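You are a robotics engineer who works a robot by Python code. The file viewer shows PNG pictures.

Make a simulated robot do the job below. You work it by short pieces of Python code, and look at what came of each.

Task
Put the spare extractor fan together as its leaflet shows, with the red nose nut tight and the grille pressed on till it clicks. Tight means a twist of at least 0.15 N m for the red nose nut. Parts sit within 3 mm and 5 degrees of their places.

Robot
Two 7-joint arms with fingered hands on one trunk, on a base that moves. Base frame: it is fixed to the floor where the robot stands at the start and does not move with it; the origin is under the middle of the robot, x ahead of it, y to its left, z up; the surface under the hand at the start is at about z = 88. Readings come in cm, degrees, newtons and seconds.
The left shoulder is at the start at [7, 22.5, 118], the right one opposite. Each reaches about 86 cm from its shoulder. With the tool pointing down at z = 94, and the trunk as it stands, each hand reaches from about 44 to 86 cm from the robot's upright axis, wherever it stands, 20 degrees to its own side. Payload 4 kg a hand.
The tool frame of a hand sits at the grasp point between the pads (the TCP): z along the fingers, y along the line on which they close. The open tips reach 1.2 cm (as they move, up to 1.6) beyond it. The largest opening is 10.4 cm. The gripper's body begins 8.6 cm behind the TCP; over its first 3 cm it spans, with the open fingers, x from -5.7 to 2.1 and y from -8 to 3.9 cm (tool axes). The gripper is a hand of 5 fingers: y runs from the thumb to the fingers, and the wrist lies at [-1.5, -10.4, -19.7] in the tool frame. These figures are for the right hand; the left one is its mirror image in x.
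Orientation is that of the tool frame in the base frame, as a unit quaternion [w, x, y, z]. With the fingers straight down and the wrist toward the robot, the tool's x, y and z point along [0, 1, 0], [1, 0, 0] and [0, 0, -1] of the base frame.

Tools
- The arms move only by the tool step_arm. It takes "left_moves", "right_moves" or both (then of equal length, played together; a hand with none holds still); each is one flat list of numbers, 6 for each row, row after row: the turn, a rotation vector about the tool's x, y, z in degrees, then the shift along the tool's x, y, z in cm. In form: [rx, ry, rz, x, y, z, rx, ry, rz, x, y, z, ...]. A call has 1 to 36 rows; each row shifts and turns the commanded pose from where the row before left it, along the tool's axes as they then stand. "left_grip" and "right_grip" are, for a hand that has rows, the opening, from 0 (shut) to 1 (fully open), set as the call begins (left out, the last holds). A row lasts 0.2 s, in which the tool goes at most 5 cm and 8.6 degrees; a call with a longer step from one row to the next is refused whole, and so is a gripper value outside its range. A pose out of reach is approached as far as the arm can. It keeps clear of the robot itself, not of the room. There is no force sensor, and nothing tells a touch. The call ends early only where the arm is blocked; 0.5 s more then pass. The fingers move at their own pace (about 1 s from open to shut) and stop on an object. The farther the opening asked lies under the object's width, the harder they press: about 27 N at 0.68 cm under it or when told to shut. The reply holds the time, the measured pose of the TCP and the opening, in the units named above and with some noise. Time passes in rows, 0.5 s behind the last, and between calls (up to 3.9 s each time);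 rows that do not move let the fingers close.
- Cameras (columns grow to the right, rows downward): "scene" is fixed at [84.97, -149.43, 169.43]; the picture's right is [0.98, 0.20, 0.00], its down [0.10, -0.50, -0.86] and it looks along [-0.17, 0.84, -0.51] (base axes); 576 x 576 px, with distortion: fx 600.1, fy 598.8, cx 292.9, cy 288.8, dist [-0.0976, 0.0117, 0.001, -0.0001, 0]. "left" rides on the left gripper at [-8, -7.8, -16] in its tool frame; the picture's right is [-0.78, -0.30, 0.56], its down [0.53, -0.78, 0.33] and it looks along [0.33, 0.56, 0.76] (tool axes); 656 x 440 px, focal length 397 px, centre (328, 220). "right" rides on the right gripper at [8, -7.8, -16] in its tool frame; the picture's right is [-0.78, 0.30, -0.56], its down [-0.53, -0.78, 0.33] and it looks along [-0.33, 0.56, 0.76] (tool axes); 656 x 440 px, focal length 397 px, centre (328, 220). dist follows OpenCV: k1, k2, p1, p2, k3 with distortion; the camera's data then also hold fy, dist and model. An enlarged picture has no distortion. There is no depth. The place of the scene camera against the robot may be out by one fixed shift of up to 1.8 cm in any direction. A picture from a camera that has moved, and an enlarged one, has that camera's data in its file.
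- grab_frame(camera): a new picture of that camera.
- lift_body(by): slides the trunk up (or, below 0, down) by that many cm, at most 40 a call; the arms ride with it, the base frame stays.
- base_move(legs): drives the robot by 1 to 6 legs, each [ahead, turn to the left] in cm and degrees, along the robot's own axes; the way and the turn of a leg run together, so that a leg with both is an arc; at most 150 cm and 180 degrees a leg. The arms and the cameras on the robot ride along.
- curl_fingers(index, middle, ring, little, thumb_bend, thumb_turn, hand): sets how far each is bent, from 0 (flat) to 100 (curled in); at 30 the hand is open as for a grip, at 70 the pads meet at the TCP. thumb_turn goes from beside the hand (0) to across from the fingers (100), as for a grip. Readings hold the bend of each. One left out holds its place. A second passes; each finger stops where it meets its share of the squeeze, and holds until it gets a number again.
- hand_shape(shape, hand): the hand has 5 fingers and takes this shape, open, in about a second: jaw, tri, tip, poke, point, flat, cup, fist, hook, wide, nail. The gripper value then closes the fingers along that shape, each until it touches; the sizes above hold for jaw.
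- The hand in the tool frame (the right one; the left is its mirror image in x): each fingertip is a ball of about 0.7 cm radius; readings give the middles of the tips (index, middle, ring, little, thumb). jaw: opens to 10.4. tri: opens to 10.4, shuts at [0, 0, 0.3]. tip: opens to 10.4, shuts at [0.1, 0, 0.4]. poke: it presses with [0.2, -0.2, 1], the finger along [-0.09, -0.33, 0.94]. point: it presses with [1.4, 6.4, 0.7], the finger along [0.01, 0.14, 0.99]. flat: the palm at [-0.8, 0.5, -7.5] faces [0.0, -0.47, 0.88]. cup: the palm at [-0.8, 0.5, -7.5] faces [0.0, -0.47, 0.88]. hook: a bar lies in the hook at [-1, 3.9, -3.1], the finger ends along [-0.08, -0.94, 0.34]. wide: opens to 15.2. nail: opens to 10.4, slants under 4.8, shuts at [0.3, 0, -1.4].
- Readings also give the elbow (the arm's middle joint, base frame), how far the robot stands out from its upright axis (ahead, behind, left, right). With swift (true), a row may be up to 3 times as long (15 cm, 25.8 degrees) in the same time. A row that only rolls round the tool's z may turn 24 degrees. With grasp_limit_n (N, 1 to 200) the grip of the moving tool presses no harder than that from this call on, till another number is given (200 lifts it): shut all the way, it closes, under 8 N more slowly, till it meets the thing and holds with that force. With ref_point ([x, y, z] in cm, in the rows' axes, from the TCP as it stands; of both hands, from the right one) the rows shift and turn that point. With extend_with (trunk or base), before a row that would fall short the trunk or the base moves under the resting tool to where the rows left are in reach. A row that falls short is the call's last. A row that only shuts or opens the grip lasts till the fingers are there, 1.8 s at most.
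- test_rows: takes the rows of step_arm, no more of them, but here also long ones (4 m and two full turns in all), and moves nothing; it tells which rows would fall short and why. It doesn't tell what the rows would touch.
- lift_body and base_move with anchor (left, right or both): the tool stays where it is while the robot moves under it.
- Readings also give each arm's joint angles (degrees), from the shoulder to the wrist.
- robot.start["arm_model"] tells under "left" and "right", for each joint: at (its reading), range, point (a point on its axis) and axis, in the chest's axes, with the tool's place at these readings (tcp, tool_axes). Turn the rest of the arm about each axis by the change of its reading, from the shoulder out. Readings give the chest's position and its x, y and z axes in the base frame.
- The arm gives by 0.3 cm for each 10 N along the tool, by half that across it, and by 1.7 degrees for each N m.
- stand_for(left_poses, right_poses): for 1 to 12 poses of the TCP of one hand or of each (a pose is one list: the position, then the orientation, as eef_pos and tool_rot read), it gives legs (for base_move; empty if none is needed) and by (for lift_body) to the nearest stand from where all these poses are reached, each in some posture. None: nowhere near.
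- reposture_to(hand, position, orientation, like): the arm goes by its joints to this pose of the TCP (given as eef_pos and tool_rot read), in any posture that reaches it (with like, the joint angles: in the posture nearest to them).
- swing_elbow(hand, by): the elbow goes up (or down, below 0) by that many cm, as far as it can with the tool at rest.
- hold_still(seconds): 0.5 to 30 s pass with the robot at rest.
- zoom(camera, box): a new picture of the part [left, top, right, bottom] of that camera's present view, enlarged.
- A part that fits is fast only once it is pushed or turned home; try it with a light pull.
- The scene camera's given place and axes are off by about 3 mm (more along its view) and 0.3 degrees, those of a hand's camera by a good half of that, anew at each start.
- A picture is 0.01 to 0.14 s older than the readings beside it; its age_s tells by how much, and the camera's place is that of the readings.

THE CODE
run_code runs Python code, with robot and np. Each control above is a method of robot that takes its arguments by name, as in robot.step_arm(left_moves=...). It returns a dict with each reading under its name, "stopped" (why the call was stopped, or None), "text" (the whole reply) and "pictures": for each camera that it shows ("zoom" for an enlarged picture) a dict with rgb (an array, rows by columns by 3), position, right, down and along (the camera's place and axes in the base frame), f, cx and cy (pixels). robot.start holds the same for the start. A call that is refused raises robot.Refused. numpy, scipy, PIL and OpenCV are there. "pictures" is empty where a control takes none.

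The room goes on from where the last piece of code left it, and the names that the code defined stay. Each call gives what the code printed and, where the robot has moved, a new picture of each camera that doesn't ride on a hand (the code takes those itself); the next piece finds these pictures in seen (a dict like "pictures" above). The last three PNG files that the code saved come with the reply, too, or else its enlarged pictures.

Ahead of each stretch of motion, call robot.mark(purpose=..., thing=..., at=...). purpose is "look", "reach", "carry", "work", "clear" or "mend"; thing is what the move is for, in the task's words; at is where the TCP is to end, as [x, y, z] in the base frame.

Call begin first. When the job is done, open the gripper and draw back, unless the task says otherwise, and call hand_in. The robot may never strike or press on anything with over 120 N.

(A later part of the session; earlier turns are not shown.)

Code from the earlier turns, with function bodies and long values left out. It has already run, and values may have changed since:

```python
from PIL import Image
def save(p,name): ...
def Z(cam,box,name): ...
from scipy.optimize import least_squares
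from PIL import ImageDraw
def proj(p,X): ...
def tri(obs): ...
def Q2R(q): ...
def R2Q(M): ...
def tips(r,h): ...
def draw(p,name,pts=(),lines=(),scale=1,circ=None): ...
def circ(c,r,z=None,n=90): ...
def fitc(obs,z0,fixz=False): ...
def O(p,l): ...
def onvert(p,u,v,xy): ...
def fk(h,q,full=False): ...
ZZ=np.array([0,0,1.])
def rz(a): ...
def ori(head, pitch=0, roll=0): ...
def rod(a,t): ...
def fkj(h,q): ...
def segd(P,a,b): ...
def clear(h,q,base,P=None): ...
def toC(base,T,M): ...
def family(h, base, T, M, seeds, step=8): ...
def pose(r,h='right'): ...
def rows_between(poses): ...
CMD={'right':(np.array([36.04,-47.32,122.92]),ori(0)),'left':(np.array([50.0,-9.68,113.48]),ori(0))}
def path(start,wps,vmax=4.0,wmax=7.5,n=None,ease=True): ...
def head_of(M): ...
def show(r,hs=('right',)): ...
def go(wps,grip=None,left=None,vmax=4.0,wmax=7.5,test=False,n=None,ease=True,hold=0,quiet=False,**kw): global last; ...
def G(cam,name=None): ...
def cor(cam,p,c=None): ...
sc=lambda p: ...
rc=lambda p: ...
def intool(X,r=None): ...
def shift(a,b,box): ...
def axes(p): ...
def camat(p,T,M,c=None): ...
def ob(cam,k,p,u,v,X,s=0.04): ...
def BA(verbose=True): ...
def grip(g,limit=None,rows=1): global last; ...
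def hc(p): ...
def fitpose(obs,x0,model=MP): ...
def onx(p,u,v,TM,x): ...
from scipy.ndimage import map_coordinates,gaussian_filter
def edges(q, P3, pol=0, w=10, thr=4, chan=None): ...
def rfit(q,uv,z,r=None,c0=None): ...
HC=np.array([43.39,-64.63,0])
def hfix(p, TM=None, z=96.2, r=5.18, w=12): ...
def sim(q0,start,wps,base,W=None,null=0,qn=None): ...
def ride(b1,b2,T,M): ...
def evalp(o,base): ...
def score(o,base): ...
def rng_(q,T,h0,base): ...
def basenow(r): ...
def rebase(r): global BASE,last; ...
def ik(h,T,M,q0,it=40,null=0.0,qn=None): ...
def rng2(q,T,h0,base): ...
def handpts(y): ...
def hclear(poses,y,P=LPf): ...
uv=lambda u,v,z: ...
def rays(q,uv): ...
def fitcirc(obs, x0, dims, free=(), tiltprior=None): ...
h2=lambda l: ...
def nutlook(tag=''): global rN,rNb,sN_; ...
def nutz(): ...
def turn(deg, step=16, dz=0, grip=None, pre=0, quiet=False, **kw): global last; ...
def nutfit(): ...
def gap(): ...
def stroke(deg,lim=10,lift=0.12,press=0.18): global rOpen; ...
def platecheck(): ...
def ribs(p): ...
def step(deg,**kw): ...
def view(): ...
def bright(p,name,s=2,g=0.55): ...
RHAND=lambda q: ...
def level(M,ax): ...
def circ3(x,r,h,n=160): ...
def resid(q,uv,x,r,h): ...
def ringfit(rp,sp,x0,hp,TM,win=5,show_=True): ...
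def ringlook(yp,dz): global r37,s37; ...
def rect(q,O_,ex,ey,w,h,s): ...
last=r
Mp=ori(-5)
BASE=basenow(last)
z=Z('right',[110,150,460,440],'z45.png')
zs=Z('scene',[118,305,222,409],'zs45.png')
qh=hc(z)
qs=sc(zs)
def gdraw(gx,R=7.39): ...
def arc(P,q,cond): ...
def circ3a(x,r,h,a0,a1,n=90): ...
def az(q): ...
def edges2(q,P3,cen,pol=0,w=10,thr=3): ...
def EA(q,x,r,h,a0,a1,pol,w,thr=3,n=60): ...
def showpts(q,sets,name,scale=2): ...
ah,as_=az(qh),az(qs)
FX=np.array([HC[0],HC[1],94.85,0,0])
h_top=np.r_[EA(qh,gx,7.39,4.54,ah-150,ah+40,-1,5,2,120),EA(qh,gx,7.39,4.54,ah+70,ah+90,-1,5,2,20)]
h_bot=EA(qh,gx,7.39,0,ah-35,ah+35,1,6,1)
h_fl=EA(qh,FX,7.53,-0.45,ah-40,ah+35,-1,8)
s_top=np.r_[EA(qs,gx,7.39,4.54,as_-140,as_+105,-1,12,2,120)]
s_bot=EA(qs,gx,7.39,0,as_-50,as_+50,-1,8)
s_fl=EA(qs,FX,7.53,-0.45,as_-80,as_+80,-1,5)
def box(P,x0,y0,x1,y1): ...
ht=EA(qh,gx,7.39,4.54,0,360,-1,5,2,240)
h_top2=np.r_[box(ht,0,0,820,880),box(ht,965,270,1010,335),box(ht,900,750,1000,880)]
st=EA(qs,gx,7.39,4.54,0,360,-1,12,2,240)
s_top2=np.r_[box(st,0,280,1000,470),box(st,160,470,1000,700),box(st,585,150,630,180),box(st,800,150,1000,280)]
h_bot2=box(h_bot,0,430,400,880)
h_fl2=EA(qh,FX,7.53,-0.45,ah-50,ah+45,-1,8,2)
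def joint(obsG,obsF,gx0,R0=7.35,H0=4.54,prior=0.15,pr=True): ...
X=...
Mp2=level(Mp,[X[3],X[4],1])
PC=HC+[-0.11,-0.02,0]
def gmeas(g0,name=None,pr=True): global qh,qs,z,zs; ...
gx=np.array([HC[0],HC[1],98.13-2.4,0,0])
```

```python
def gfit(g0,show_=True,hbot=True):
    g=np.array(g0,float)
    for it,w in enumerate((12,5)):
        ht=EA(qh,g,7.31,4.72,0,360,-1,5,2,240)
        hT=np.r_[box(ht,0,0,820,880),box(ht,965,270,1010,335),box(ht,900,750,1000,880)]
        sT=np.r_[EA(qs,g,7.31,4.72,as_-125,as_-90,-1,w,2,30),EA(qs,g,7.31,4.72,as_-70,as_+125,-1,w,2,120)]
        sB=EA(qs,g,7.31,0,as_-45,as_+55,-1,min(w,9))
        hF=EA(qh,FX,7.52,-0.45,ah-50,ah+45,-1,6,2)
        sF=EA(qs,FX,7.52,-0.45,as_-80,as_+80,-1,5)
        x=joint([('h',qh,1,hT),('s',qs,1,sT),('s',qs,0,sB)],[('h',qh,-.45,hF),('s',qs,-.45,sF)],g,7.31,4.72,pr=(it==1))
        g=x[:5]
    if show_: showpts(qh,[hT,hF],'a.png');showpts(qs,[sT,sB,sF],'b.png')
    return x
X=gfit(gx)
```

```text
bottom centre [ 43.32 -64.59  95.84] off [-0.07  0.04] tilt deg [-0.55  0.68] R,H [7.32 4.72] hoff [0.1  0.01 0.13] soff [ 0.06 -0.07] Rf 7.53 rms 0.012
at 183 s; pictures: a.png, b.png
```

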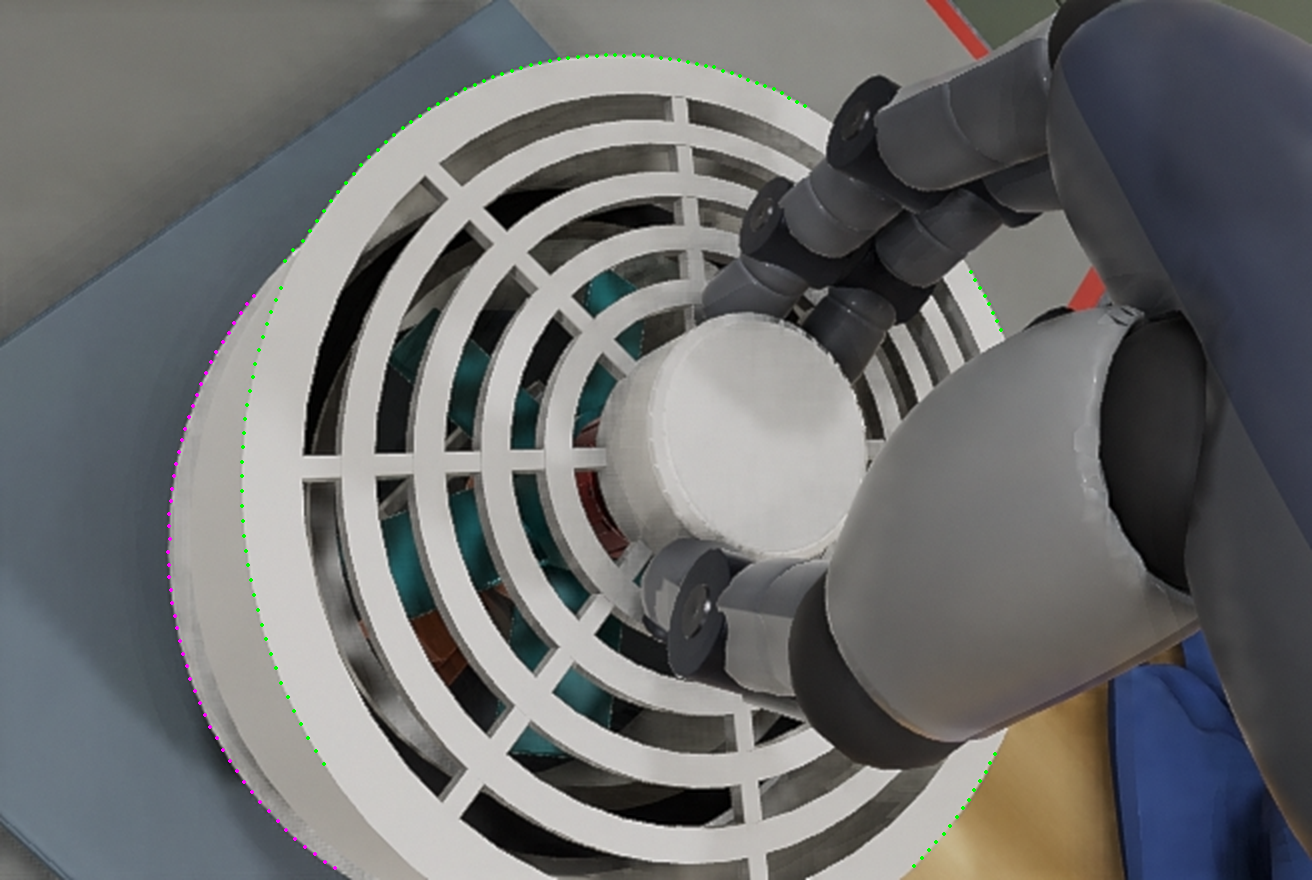

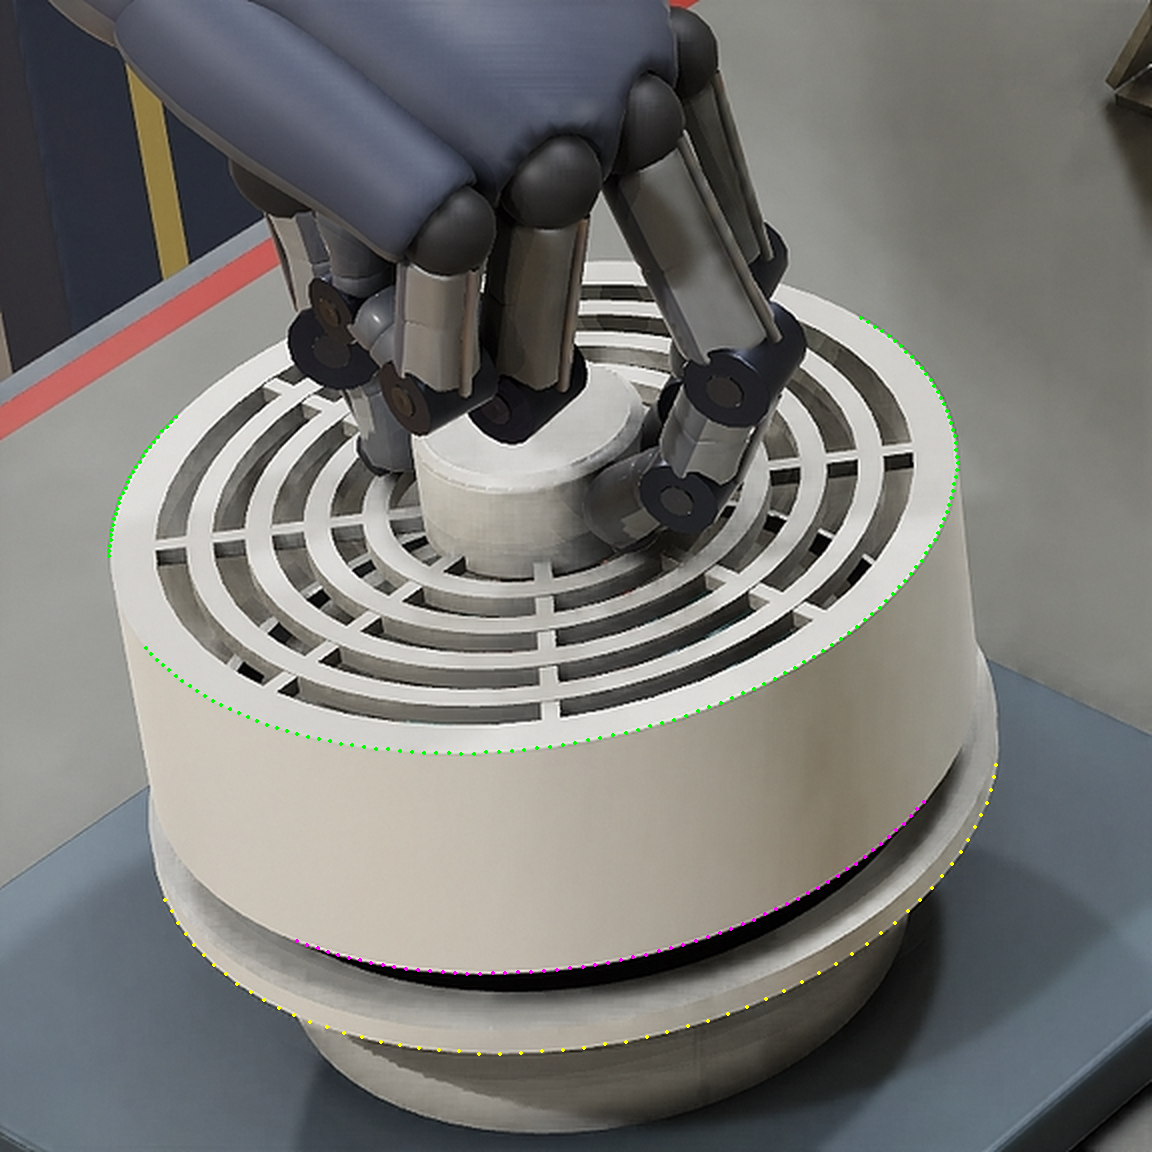

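```python
Mp3=level(Mp2,[X[3]*0.8,X[4]*0.8,1])
PC=PC+[0.10,-0.08,0]
robot.mark(purpose='work',thing='grille',at=[43.38,-64.73,100.55])
go([(PC+[0,0,101.3],Mp3),(PC+[0,0,100.55],Mp3)],vmax=0.35)
gx=np.array([HC[0],HC[1],95.0,0,0])
gmeas(gx);X=gfit(gx)
```

```text
t 184.1 stopped None
right [ 43.57 -64.67 100.99] head -5.10 zaxis [-0.008, 0.02, -1.0] dev [0.19 0.06 0.44] [-0.44 -0.01 -0.1 ] open 2.78
  q [93.1, 134.5, -123.0, 68.8, 139.5, -38.9, -66.8] elbow [15.66, -44.89, 135.32]
  tips [[0.87, 2.02, 0.35], [-0.94, 2.0, 0.36], [-2.45, -0.54, -6.55], [-3.73, -0.63, -6.93], [0.08, -2.58, 0.26]] bend [59.0, 60.0, 100.0, 100.0, 55.0, 100.0]
bottom centre [ 43.4  -64.67  94.98] off [ 0.01 -0.04] tilt deg [0.04 0.33] R,H [7.32 4.72] hoff [ 0.12 -0.01  0.31] soff [ 0.06 -0.07] Rf 7.53 rms 0.06
at 184 s; pictures: scene, b0.png, a.png, b.png
```

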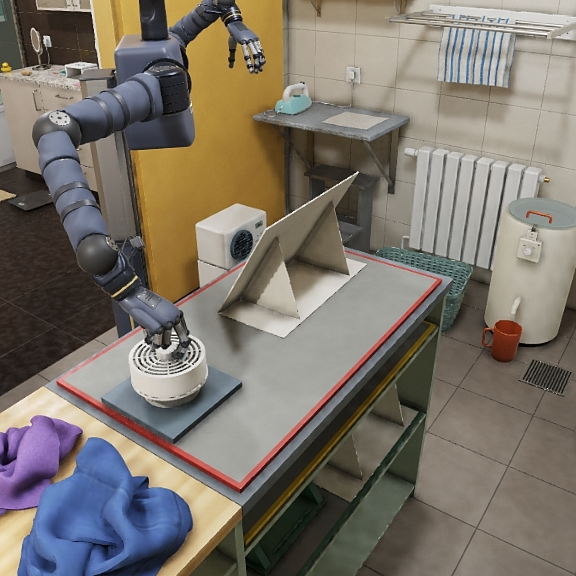

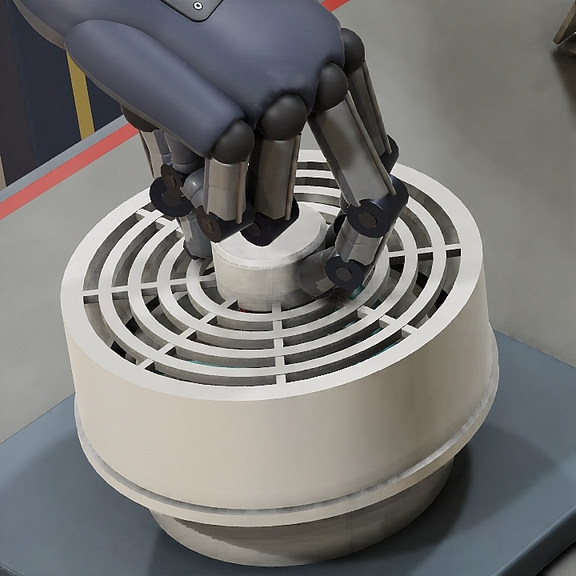

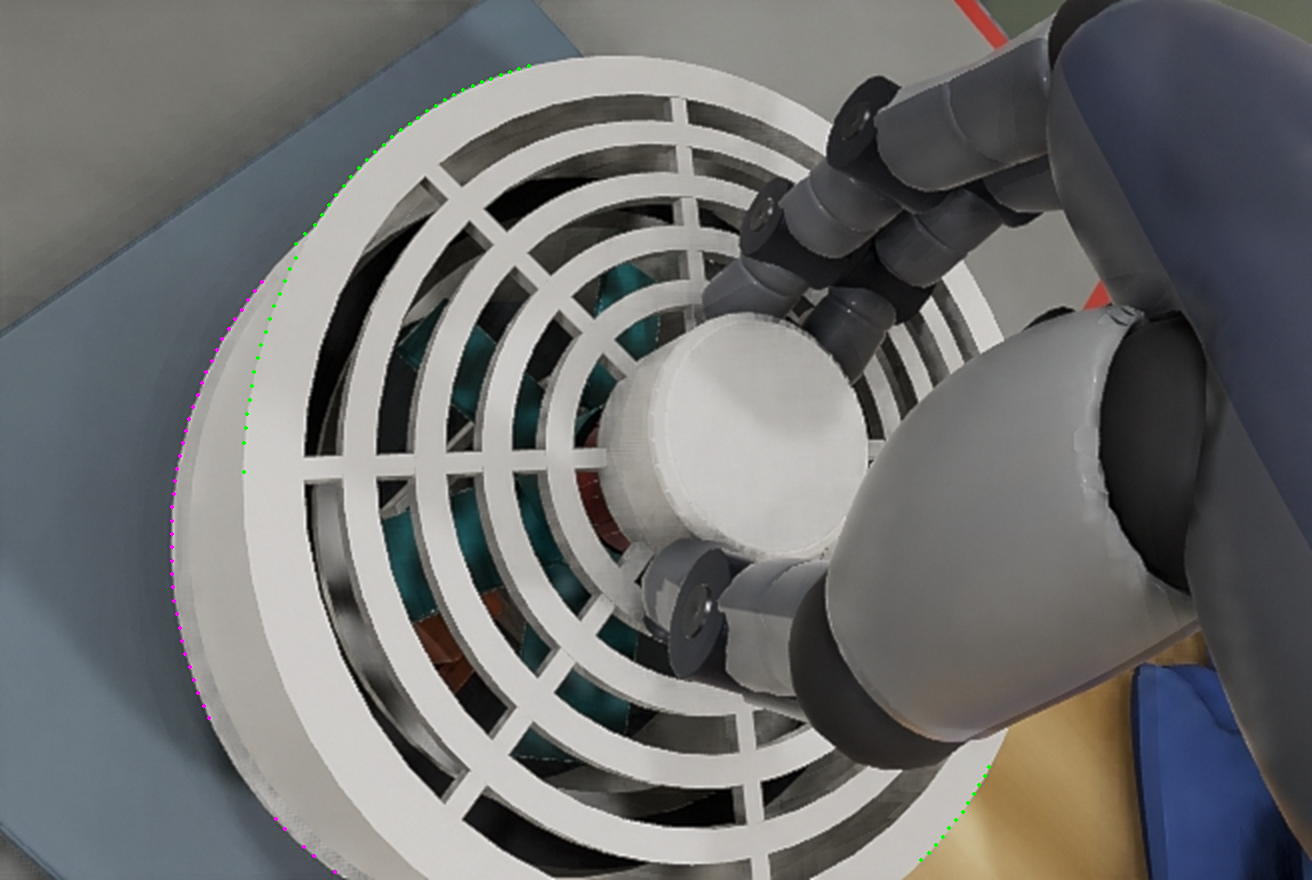

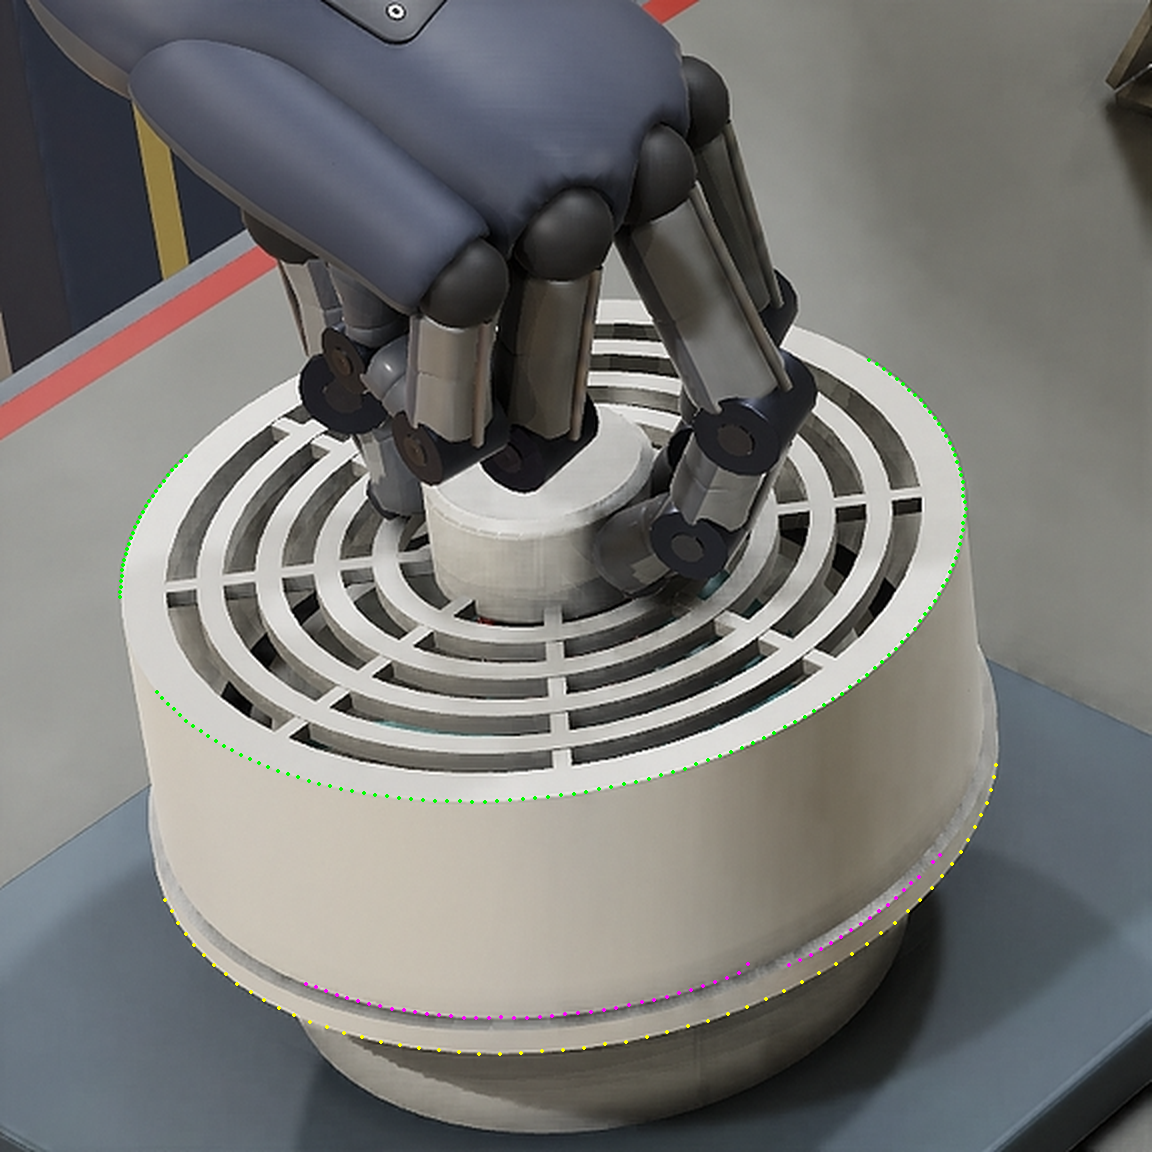

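```python
seam=[122,372,218,412]
zA=Z('scene',[140,370,200,410],'zA.png')
zA2=zs; zA3=z
import glob,os
print(sorted(glob.glob('*.png'),key=os.path.getmtime)[:60])
print(platecheck())
```

```text
['l0.png', 'r0.png', 'z0.png', 'sH.png', 'sM.png', 'sG.png', 'sI.png', 'sR.png', 'rH.png', 'c.png', 'r41.png', 's41.png', 'z41.png', 'z41d.png', 'z42.png', 'z42d.png', 'zs42.png', 'z43.png', 'z43d.png', 'zs43.png', 'z44.png', 'zs44.png', 'z45.png', 'zs45.png', 'a0.png', 'b0.png', 'a.png', 'b.png', 'zA.png']
[[-0.1, -0.0], [-0.1, -0.0], [0.4, 0.1]]
at 184 s; pictures: zA.png
```

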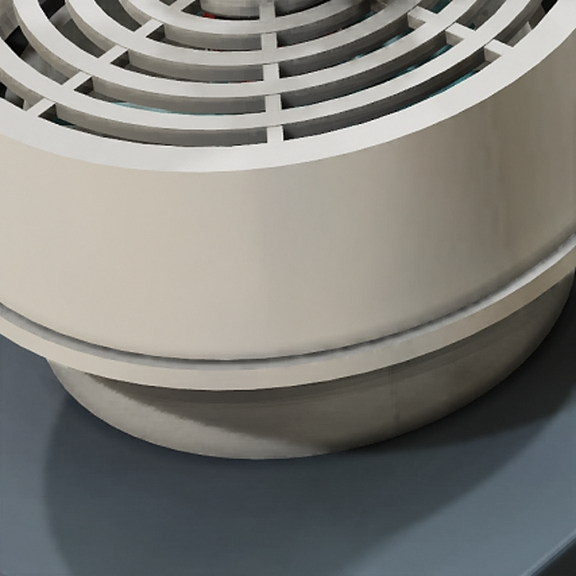

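```python
robot.mark(purpose='work',thing='grille',at=[43.38,-64.73,100.8])
go([(PC+[0,0,99.85],Mp3)],vmax=0.2,ease=False)
gmeas(gx)
zB=Z('scene',[140,370,200,410],'zB.png')
print('top shift',shift(zA2,zs,[40,330,130,400]),shift(zA2,zs,[400,230,490,330]),'plate',platecheck())
```

```text
t 185.1 stopped None
right [ 43.48 -64.87 100.74] head -5.35 zaxis [0.004, 0.02, -1.0] dev [ 0.1  -0.14  0.89] [-0.46 -0.65 -0.36] open 2.78
  q [94.1, 134.5, -123.3, 68.1, 139.5, -38.9, -67.2] elbow [15.59, -45.07, 135.12]
  tips [[0.87, 2.02, 0.35], [-0.94, 2.0, 0.36], [-2.41, -0.36, -6.49], [-3.73, -0.63, -6.93], [0.04, -2.63, 0.25]] bend [60.0, 60.0, 100.0, 100.0, 55.0, 100.0]
top shift ((-0.44926416362876864, 1.5881658476474598), 1.028699599224844) ((0.23308141415704853, 0.7030614538067042), 0.941909735944536) plate [[0.0, -0.1], [0.0, 0.0], [0.5, 0.1]]
at 185 s; pictures: scene, b0.png, b.png, zB.png
```

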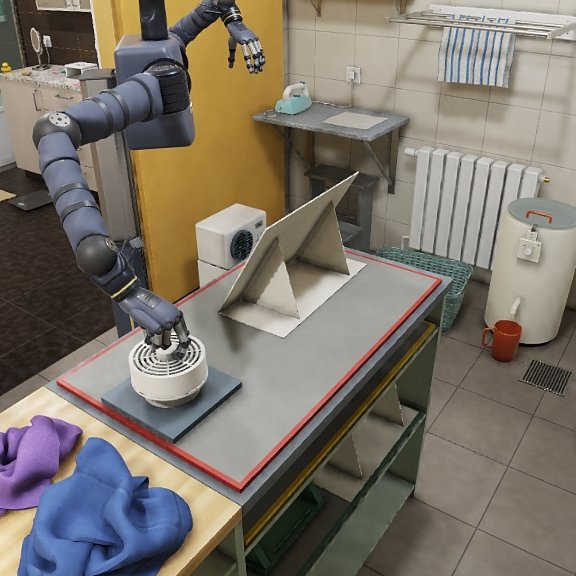

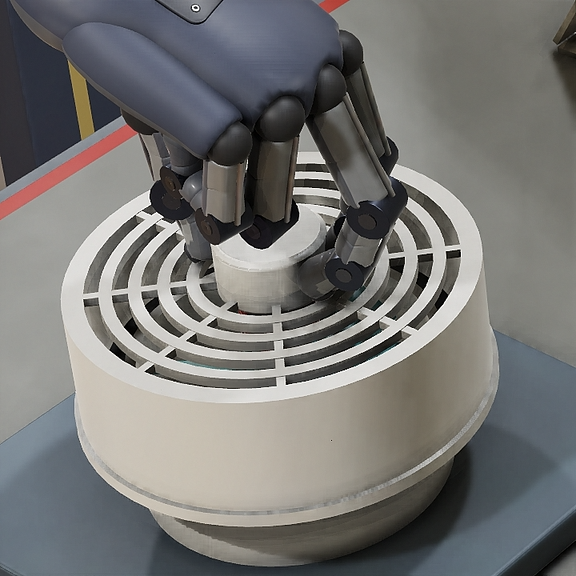

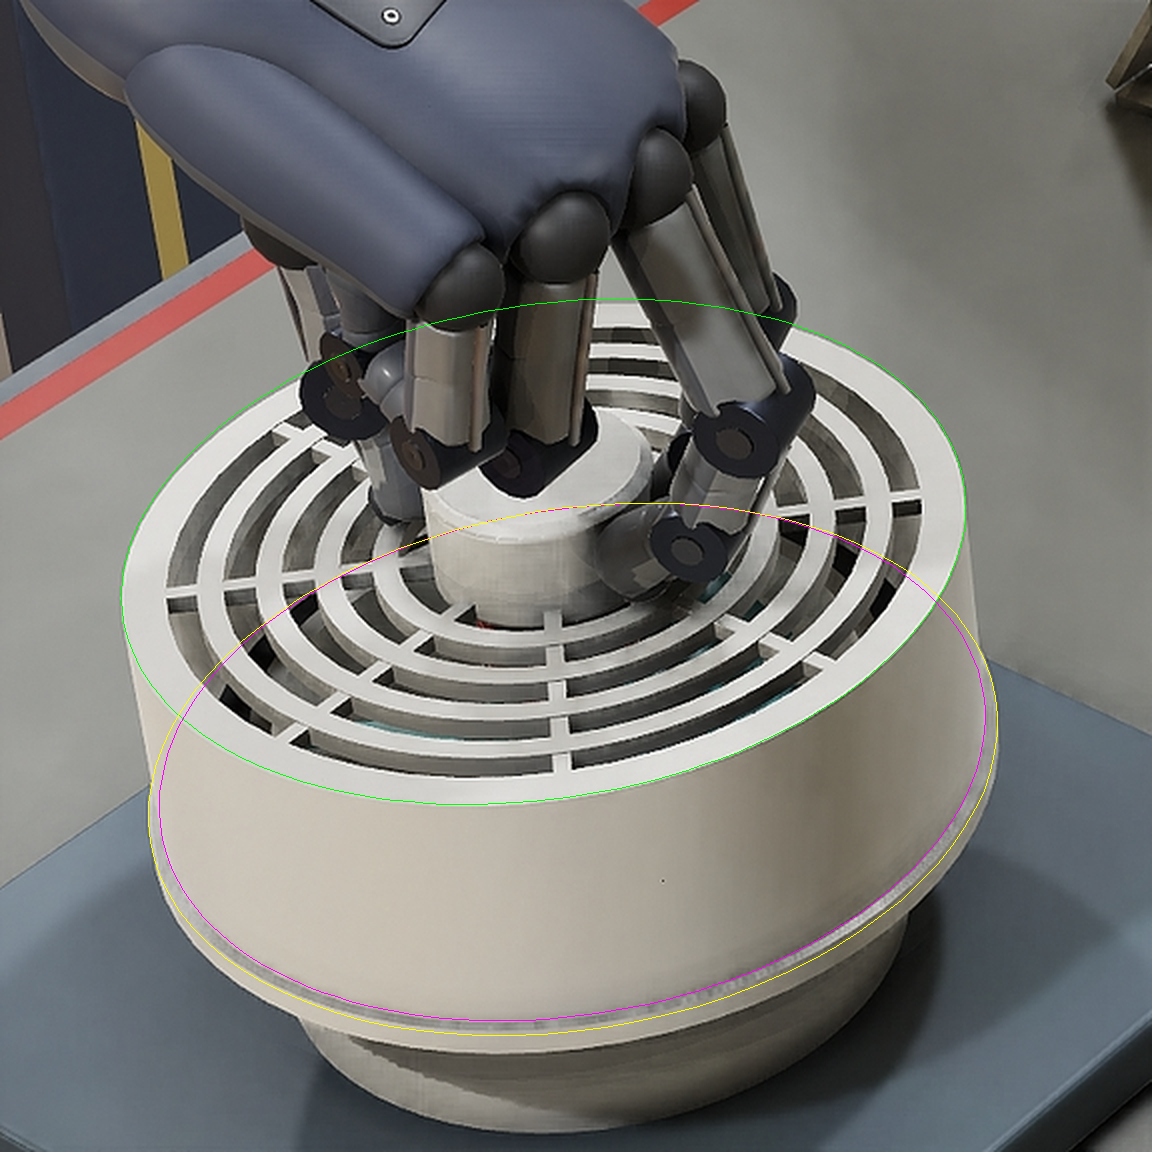

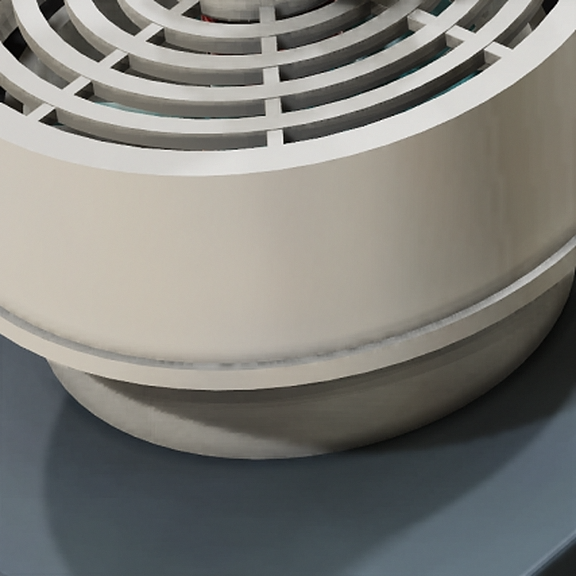

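```python
zB2=zs;zB3=z
go([(PC+[0,0,101.0],Mp3)],vmax=0.3,ease=False)
gmeas(gx)
zC=Z('scene',[140,370,200,410],'zC.png')
print('top shift',shift(zB2,zs,[40,330,130,400]),shift(zB2,zs,[400,230,490,330]),'flange',shift(zB,zC,[120,372,400,420]),'plate',platecheck())
```

```text
t 186.1 stopped None
right [ 43.5  -64.84 100.78] head -4.94 zaxis [-0.006, 0.027, -1.0] dev [ 0.12 -0.11 -0.22] [-0.03 -0.11  0.06] open 2.72
  q [92.1, 134.4, -122.8, 69.0, 140.9, -39.1, -67.6] elbow [15.76, -44.8, 135.69]
  tips [[0.87, 1.99, 0.47], [-0.75, 2.12, 0.44], [-2.41, -0.36, -6.49], [-3.73, -0.63, -6.93], [0.02, -2.62, 0.35]] bend [59.0, 60.0, 100.0, 100.0, 56.0, 100.0]
top shift ((-0.006482072481986734, 0.028806742606811042), 1.0036340825351668) ((-0.056472868966139345, 0.02004441324703521), 1.014769062836965) flange ((-0.16355798479196437, 0.007983089637832563), 0.8063796435793241) plate [[-0.0, -0.1], [0.0, 0.0], [0.4, -0.0]]
at 186 s; pictures: scene, b0.png, b.png, zC.png
```

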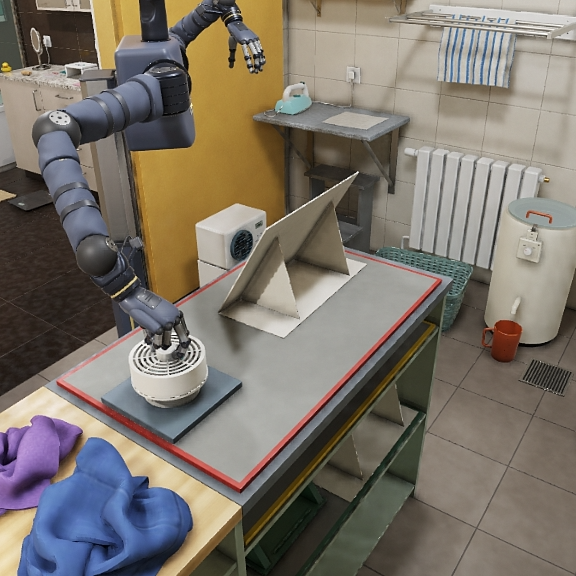

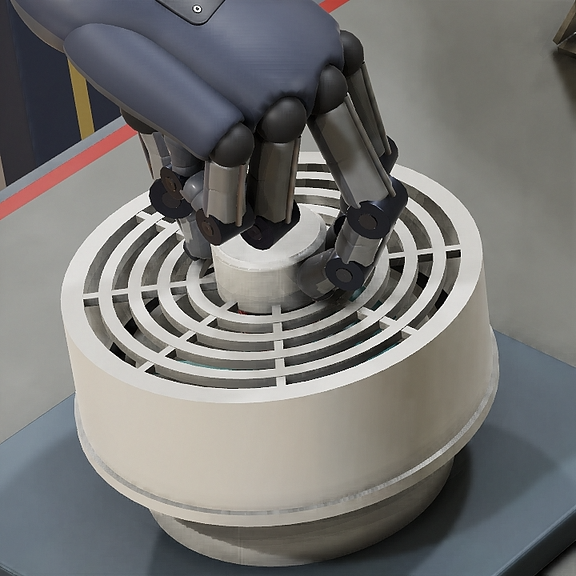

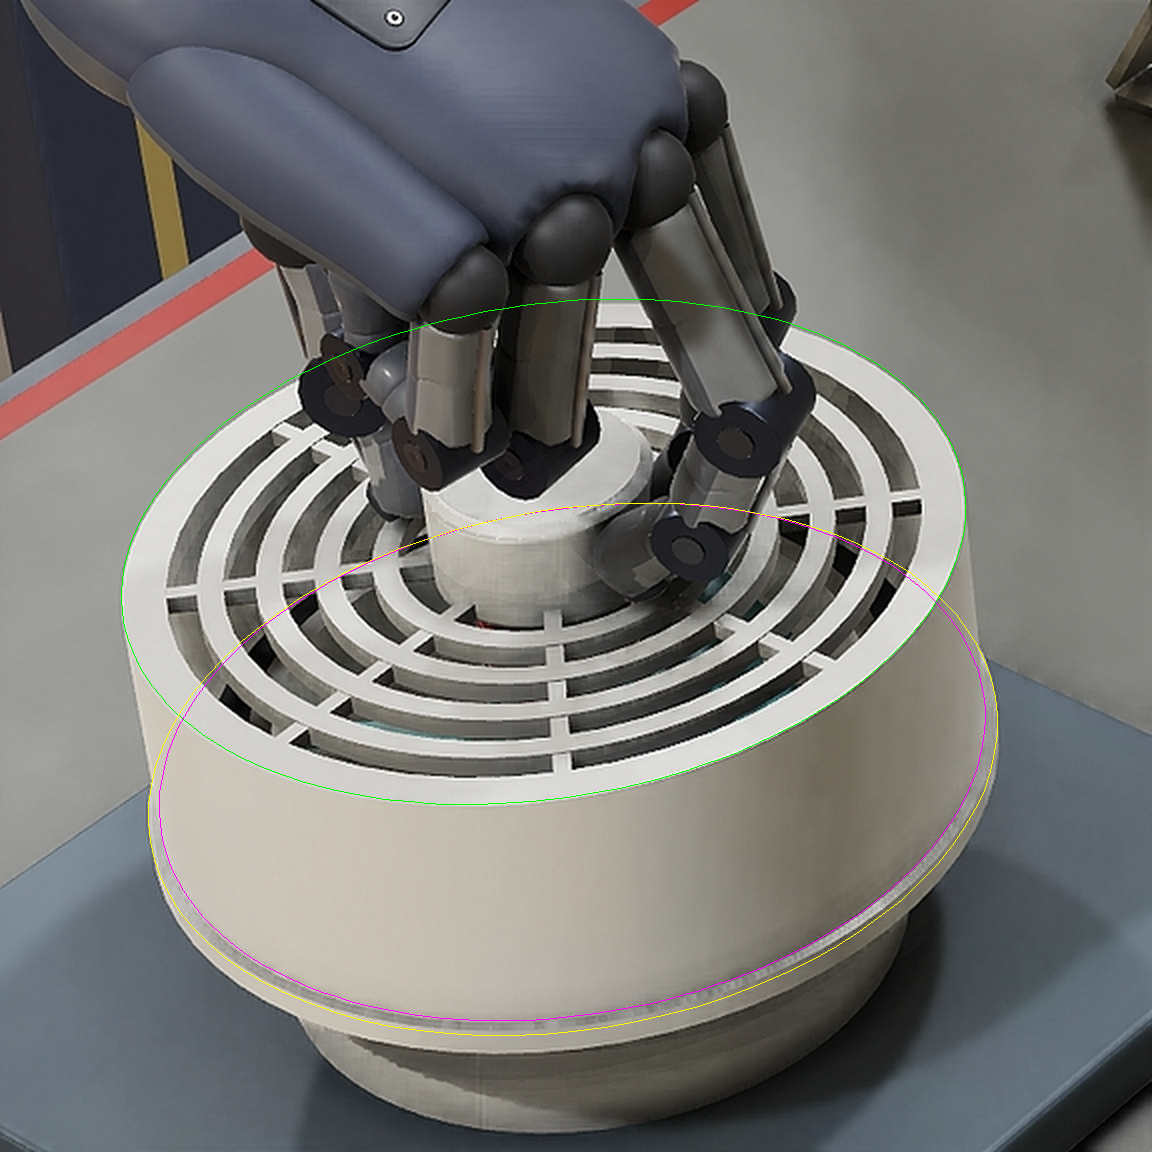

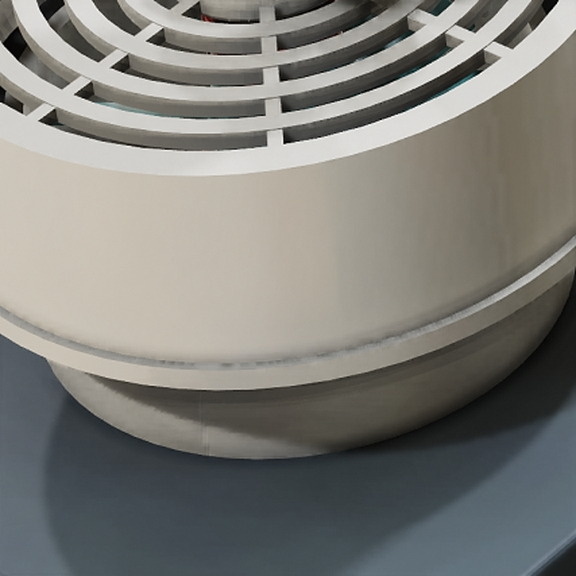

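```python
X=gfit(gx,show_=False)
z45=dict(z);z45['rgb']=np.array(Image.open('z45.png'))
def inhand(p):
    q_=camat(p,np.array([0,0,0.]),ori(0));g=np.array([0,0,-5.88,0,0])
    for w in (8,4):
        ht=EA(q_,g,7.32,4.72,0,360,-1,w,2,240)
        hT=np.r_[box(ht,0,0,820,880),box(ht,965,270,1010,335),box(ht,900,750,1000,880)]
        g=fitcirc([(q_,'t',hT)],g[:3],{'t':[7.32,4.72]})[:5]
    return g
for n,p_ in (('free',z45),('12N',zA3),('30N',zB3),('pull',z)):
    print(n);inhand(p_)
for n,p_ in (('12N',zA),('30N',zB),('pull',zC)):
    im=np.asarray(p_['rgb'],float).mean(2)[:,215:235].mean(1)
    print(n,np.round(im[350:395]).astype(int).tolist())
```

```text
bottom centre [ 43.41 -64.64  94.88] off [ 0.02 -0.01] tilt deg [-0.24  0.13] R,H [7.32 4.74] hoff [ 0.13 -0.06 -0.17] soff [ 0.06 -0.06] Rf 7.52 rms 0.048
free
pos [-0.12 -0.01 -5.89] tilt [0.001, 0.018] dims [] rms 0.009
pos [-0.12 -0.01 -5.89] tilt [0.001, 0.018] dims [] rms 0.011
12N
pos [-0.1  -0.05 -5.88] tilt [-0.005, 0.024] dims [] rms 0.011
pos [-0.11 -0.05 -5.88] tilt [-0.004, 0.024] dims [] rms 0.011
30N
pos [-0.15 -0.02 -5.85] tilt [-0.001, 0.019] dims [] rms 0.013
pos [-0.15 -0.02 -5.85] tilt [-0.001, 0.019] dims [] rms 0.009
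pull
pos [-0.07 -0.01 -5.92] tilt [-0.01, 0.025] dims [] rms 0.011
pos [-0.08 -0.   -5.91] tilt [-0.01, 0.024] dims [] rms 0.01
12N [178, 176, 175, 171, 168, 164, 162, 162, 164, 146, 84, 69, 93, 100, 121, 141, 150, 155, 156, 159, 165, 172, 172, 171, 171, 171, 171, 170, 170, 169, 170, 170, 170, 170, 169, 169, 169, 168, 184, 161, 80, 54, 56, 62, 61]
30N [177, 177, 176, 173, 171, 168, 165, 163, 161, 155, 151, 150, 146, 135, 130, 134, 142, 148, 150, 152, 160, 172, 173, 170, 171, 169, 170, 170, 169, 169, 169, 169, 169, 169, 169, 168, 169, 168, 183, 161, 82, 54, 56, 62, 61]
pull [178, 178, 177, 173, 171, 168, 166, 164, 161, 156, 152, 151, 146, 136, 132, 136, 143, 148, 150, 152, 158, 166, 166, 165, 165, 164, 165, 165, 164, 164, 164, 164, 165, 164, 165, 164, 164, 162, 178, 155, 75, 52, 56, 61, 60]
at 186 s; pictures: none, as the robot has not moved
```

```python
back=[(PC+[0,0,104.5],Mp3),(PC+[-1.5,3,111],ori(0)),(np.array([38.5,-53,116]),ori(8))]
sv=CMD['right'];go(back,test=True,vmax=3.5)
print(evalp(sim(last['right_joint angles'],CMD['right'],back,BASE),BASE))
```

```text
8 right hand would fall short: row 6, 7, 8 (row 6: joint 2, 5 at its end (1 is at the shoulder); short by 1.3 cm and 1.0 degrees; another posture of the arm reaches the last pose; with extend_with the robot looks for a place from which the rows are in reach)
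right fingertips at the last pose, as now bent (base frame): [[40.4, -51.8, 115.6], [40.7, -53.5, 115.7], [38.5, -55.5, 122.6], [38.5, -56.7, 123.1], [36.0, -53.3, 115.8]]
clr 16.4 fing@10/11 err 3.27 lim 1 q [  54.  146. -106.   97.  163.  -44.  -79.] elb [ 14. -40. 153.]
at 186 s; pictures: scene
```

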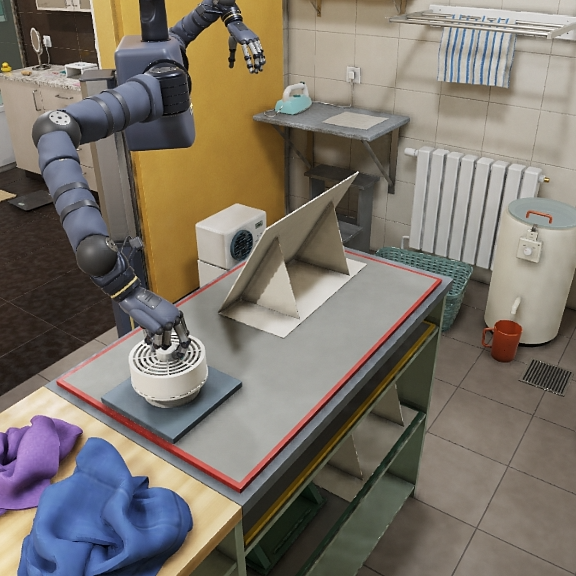

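```python
cands={'a':[(PC+[0,0,104.5],Mp3),(PC+[0,2,110],ori(6)),(np.array([42,-56,116]),ori(25,10))],
'b':[(PC+[0,0,104.5],Mp3),(PC+[0,2,110],ori(6)),(np.array([42,-56,116]),ori(25,-10))],
'c':[(PC+[0,0,104.5],Mp3),(PC+[0,1,110],ori(4)),(np.array([43,-59,117]),ori(20,0))],
'd':[(PC+[0,0,104.5],Mp3),(PC+[0,2,110],ori(8)),(np.array([41,-54,116]),ori(35,0))]}
for k,v in cands.items():
    print(k);go(v,test=True,vmax=3.5);print(evalp(sim(last['right_joint angles'],CMD['right'],v,BASE),BASE))
```

```text
a
8 every row is in reach
right fingertips at the last pose, as now bent (base frame): [[43.4, -54.3, 115.2], [44.1, -55.9, 115.3], [43.8, -57.9, 122.5], [44.2, -59.0, 123.1], [39.7, -57.1, 116.2]]
clr 16.0 fing@10/11 err 0.00 lim 4 q [ 67. 143. -97.  92. 137. -58. -71.] elb [ 13. -42. 148.]
b
8 every row is in reach
right fingertips at the last pose, as now bent (base frame): [[43.6, -54.3, 115.9], [44.3, -55.8, 116.0], [41.8, -58.9, 122.4], [42.0, -60.1, 122.9], [39.8, -57.0, 115.3]]
clr 16.2 fing@10/11 err 0.00 lim 1 q [  74.  146. -105.   86.  159.  -60.  -93.] elb [ 11. -42. 145.]
c
7 every row is in reach
right fingertips at the last pose, as now bent (base frame): [[44.6, -57.4, 116.6], [45.2, -59.0, 116.7], [43.6, -61.4, 123.6], [43.8, -62.6, 124.1], [40.6, -59.8, 116.8]]
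clr 18.6 fing@8/9 err 0.00 lim 4 q [ 75. 143. -98.  83. 142. -61. -75.] elb [ 12. -43. 144.]
d
8 every row is in reach
right fingertips at the last pose, as now bent (base frame): [[42.2, -52.1, 115.6], [43.2, -53.5, 115.7], [42.2, -56.2, 122.6], [42.7, -57.3, 123.1], [39.0, -55.4, 115.8]]
clr 14.4 fing@11/12 err 0.01 lim 1 q [ 76. 146. -98.  90. 141. -66. -85.] elb [ 10. -42. 144.]
at 186 s; pictures: scene
```

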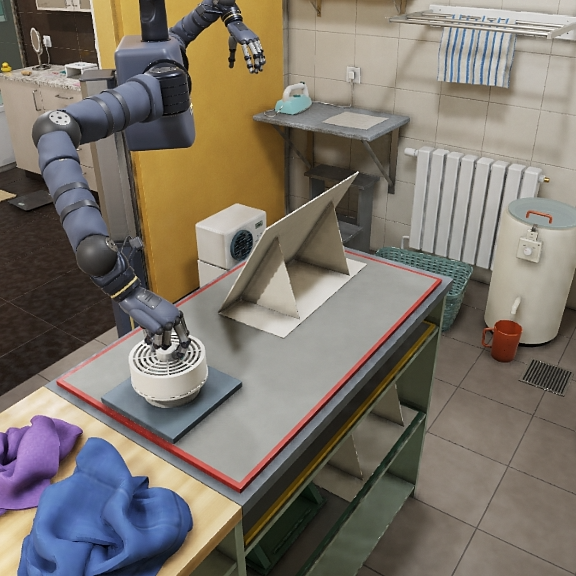

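```python
robot.mark(purpose='clear',thing='grille',at=[42,-56,116])
r=go([(PC+[0,0,100.85],Mp3)],grip=0.58,n=1,hold=2,ease=False)
if last['right_opening']>4.8:
    go(cands['a'],grip=0.9,vmax=3.5)
zs=Z('scene',[118,305,222,409],'zsF.png')
zD=Z('scene',[140,370,200,410],'zD.png')
print('top shift',shift(zB2,zs,[40,330,130,400]),shift(zB2,zs,[400,230,490,330]),'plate',platecheck())
p=G('right','rF.png')
```

```text
t 187.2 stopped None
right [ 43.49 -64.72 101.01] head -4.94 zaxis [-0.006, 0.027, -1.0] dev [0.11 0.01 0.16] [-0.03 -0.11  0.06] open 5.8
  q [92.1, 134.3, -122.9, 68.9, 140.8, -39.2, -67.5] elbow [15.48, -44.95, 136.0]
  tips [[0.92, 3.7, 0.4], [-0.73, 3.72, 0.4], [-2.56, -0.57, -6.12], [-3.64, -0.79, -6.67], [0.0, -3.78, 0.37]] bend [47.0, 47.0, 99.0, 100.0, 48.0, 100.0]
t 189.3 stopped None
right [ 41.84 -56.05 116.17] head 25.02 zaxis [-0.16, -0.073, -0.984] dev [-0.16 -0.05  0.17] [0.02 0.15 0.01] open 9.41
  q [67.2, 143.1, -96.4, 91.9, 135.6, -58.2, -70.8] elbow [13.03, -42.58, 147.51]
  tips [[0.87, 5.42, 0.4], [-0.82, 5.34, 0.3], [-2.5, -0.76, -5.45], [-3.55, -0.84, -6.15], [0.05, -5.51, 0.35]] bend [34.0, 34.0, 95.0, 96.0, 33.0, 98.0]
top shift ((0.17393335308053537, 0.2047371698665046), 0.9450532399577859) ((-0.08969311657989465, -0.008118055121890677), 0.8849083660973442) plate [[-0.0, -0.1], [0.1, 0.1], [0.5, 0.3]]
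at 189 s; pictures: scene, zsF.png, zD.png, rF.png
```

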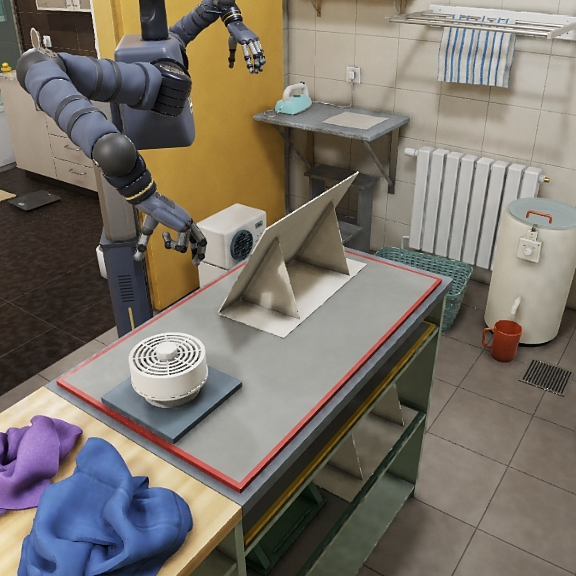

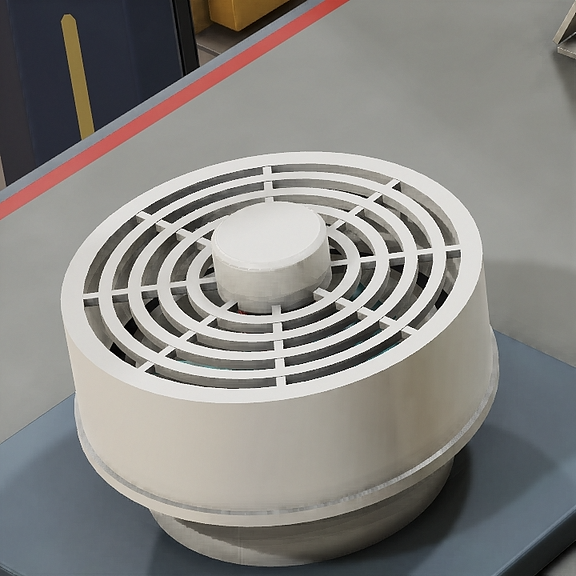

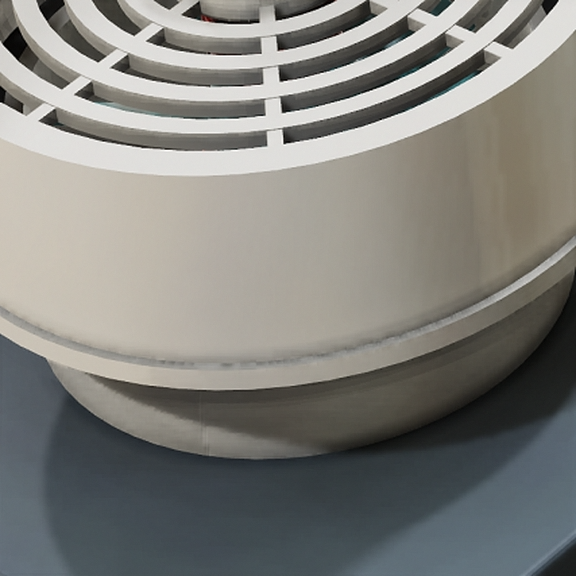

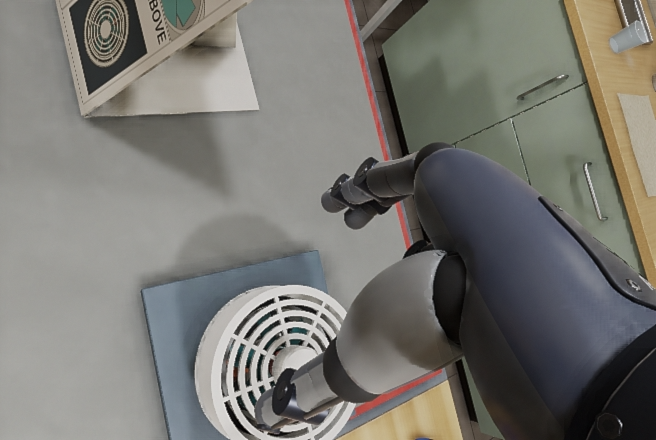

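```python
qs=sc(zs);g=np.array([HC[0],HC[1],94.88,0,0])
sT=np.r_[EA(qs,g,7.32,4.73,as_-270,as_-90,-1,4,2,90),EA(qs,g,7.32,4.73,as_-70,as_+90,-1,4,2,90)]
x=fitcirc([(qs,'t',sT)],g[:3],{'t':[7.32,4.73]})
print('tilt deg',np.degrees(x[3:5]))
s=G('scene')
a=np.asarray(robot.start['pictures']['scene']['rgb']).astype(np.uint8);b=np.asarray(s['rgb']).astype(np.uint8)
Image.fromarray(np.concatenate([a,b],1)).save('cmp.png')
```

```text
pos [ 43.33 -64.53  94.84] tilt [-0.005, 0.003] dims [] rms 0.008
tilt deg [-0.31  0.15]
at 189 s; pictures: cmp.png
```

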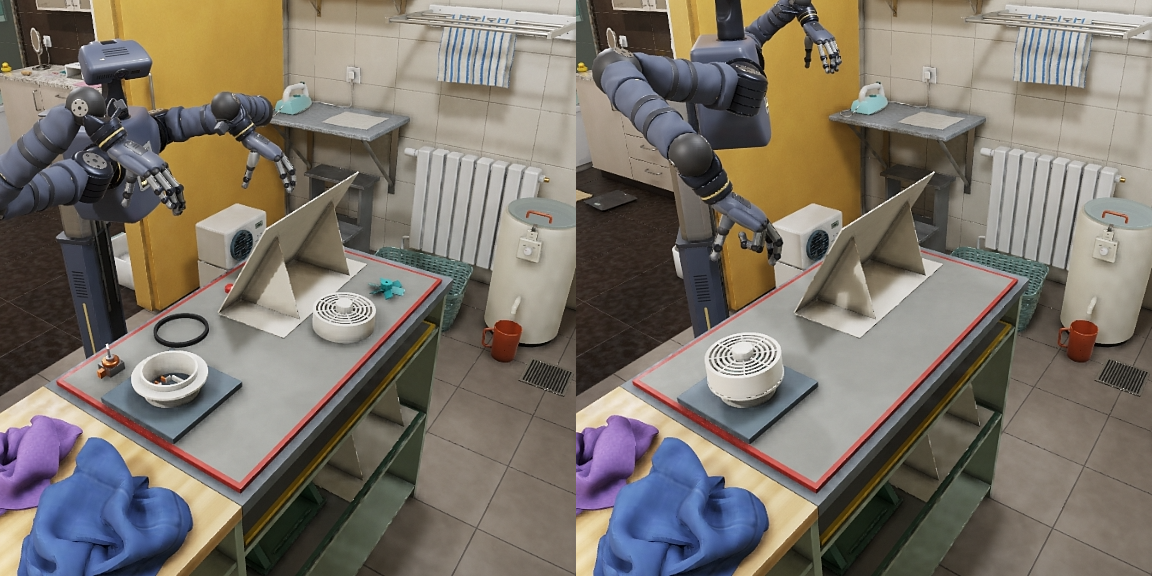

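Request:
hand_in()

```text
Handed in.
```

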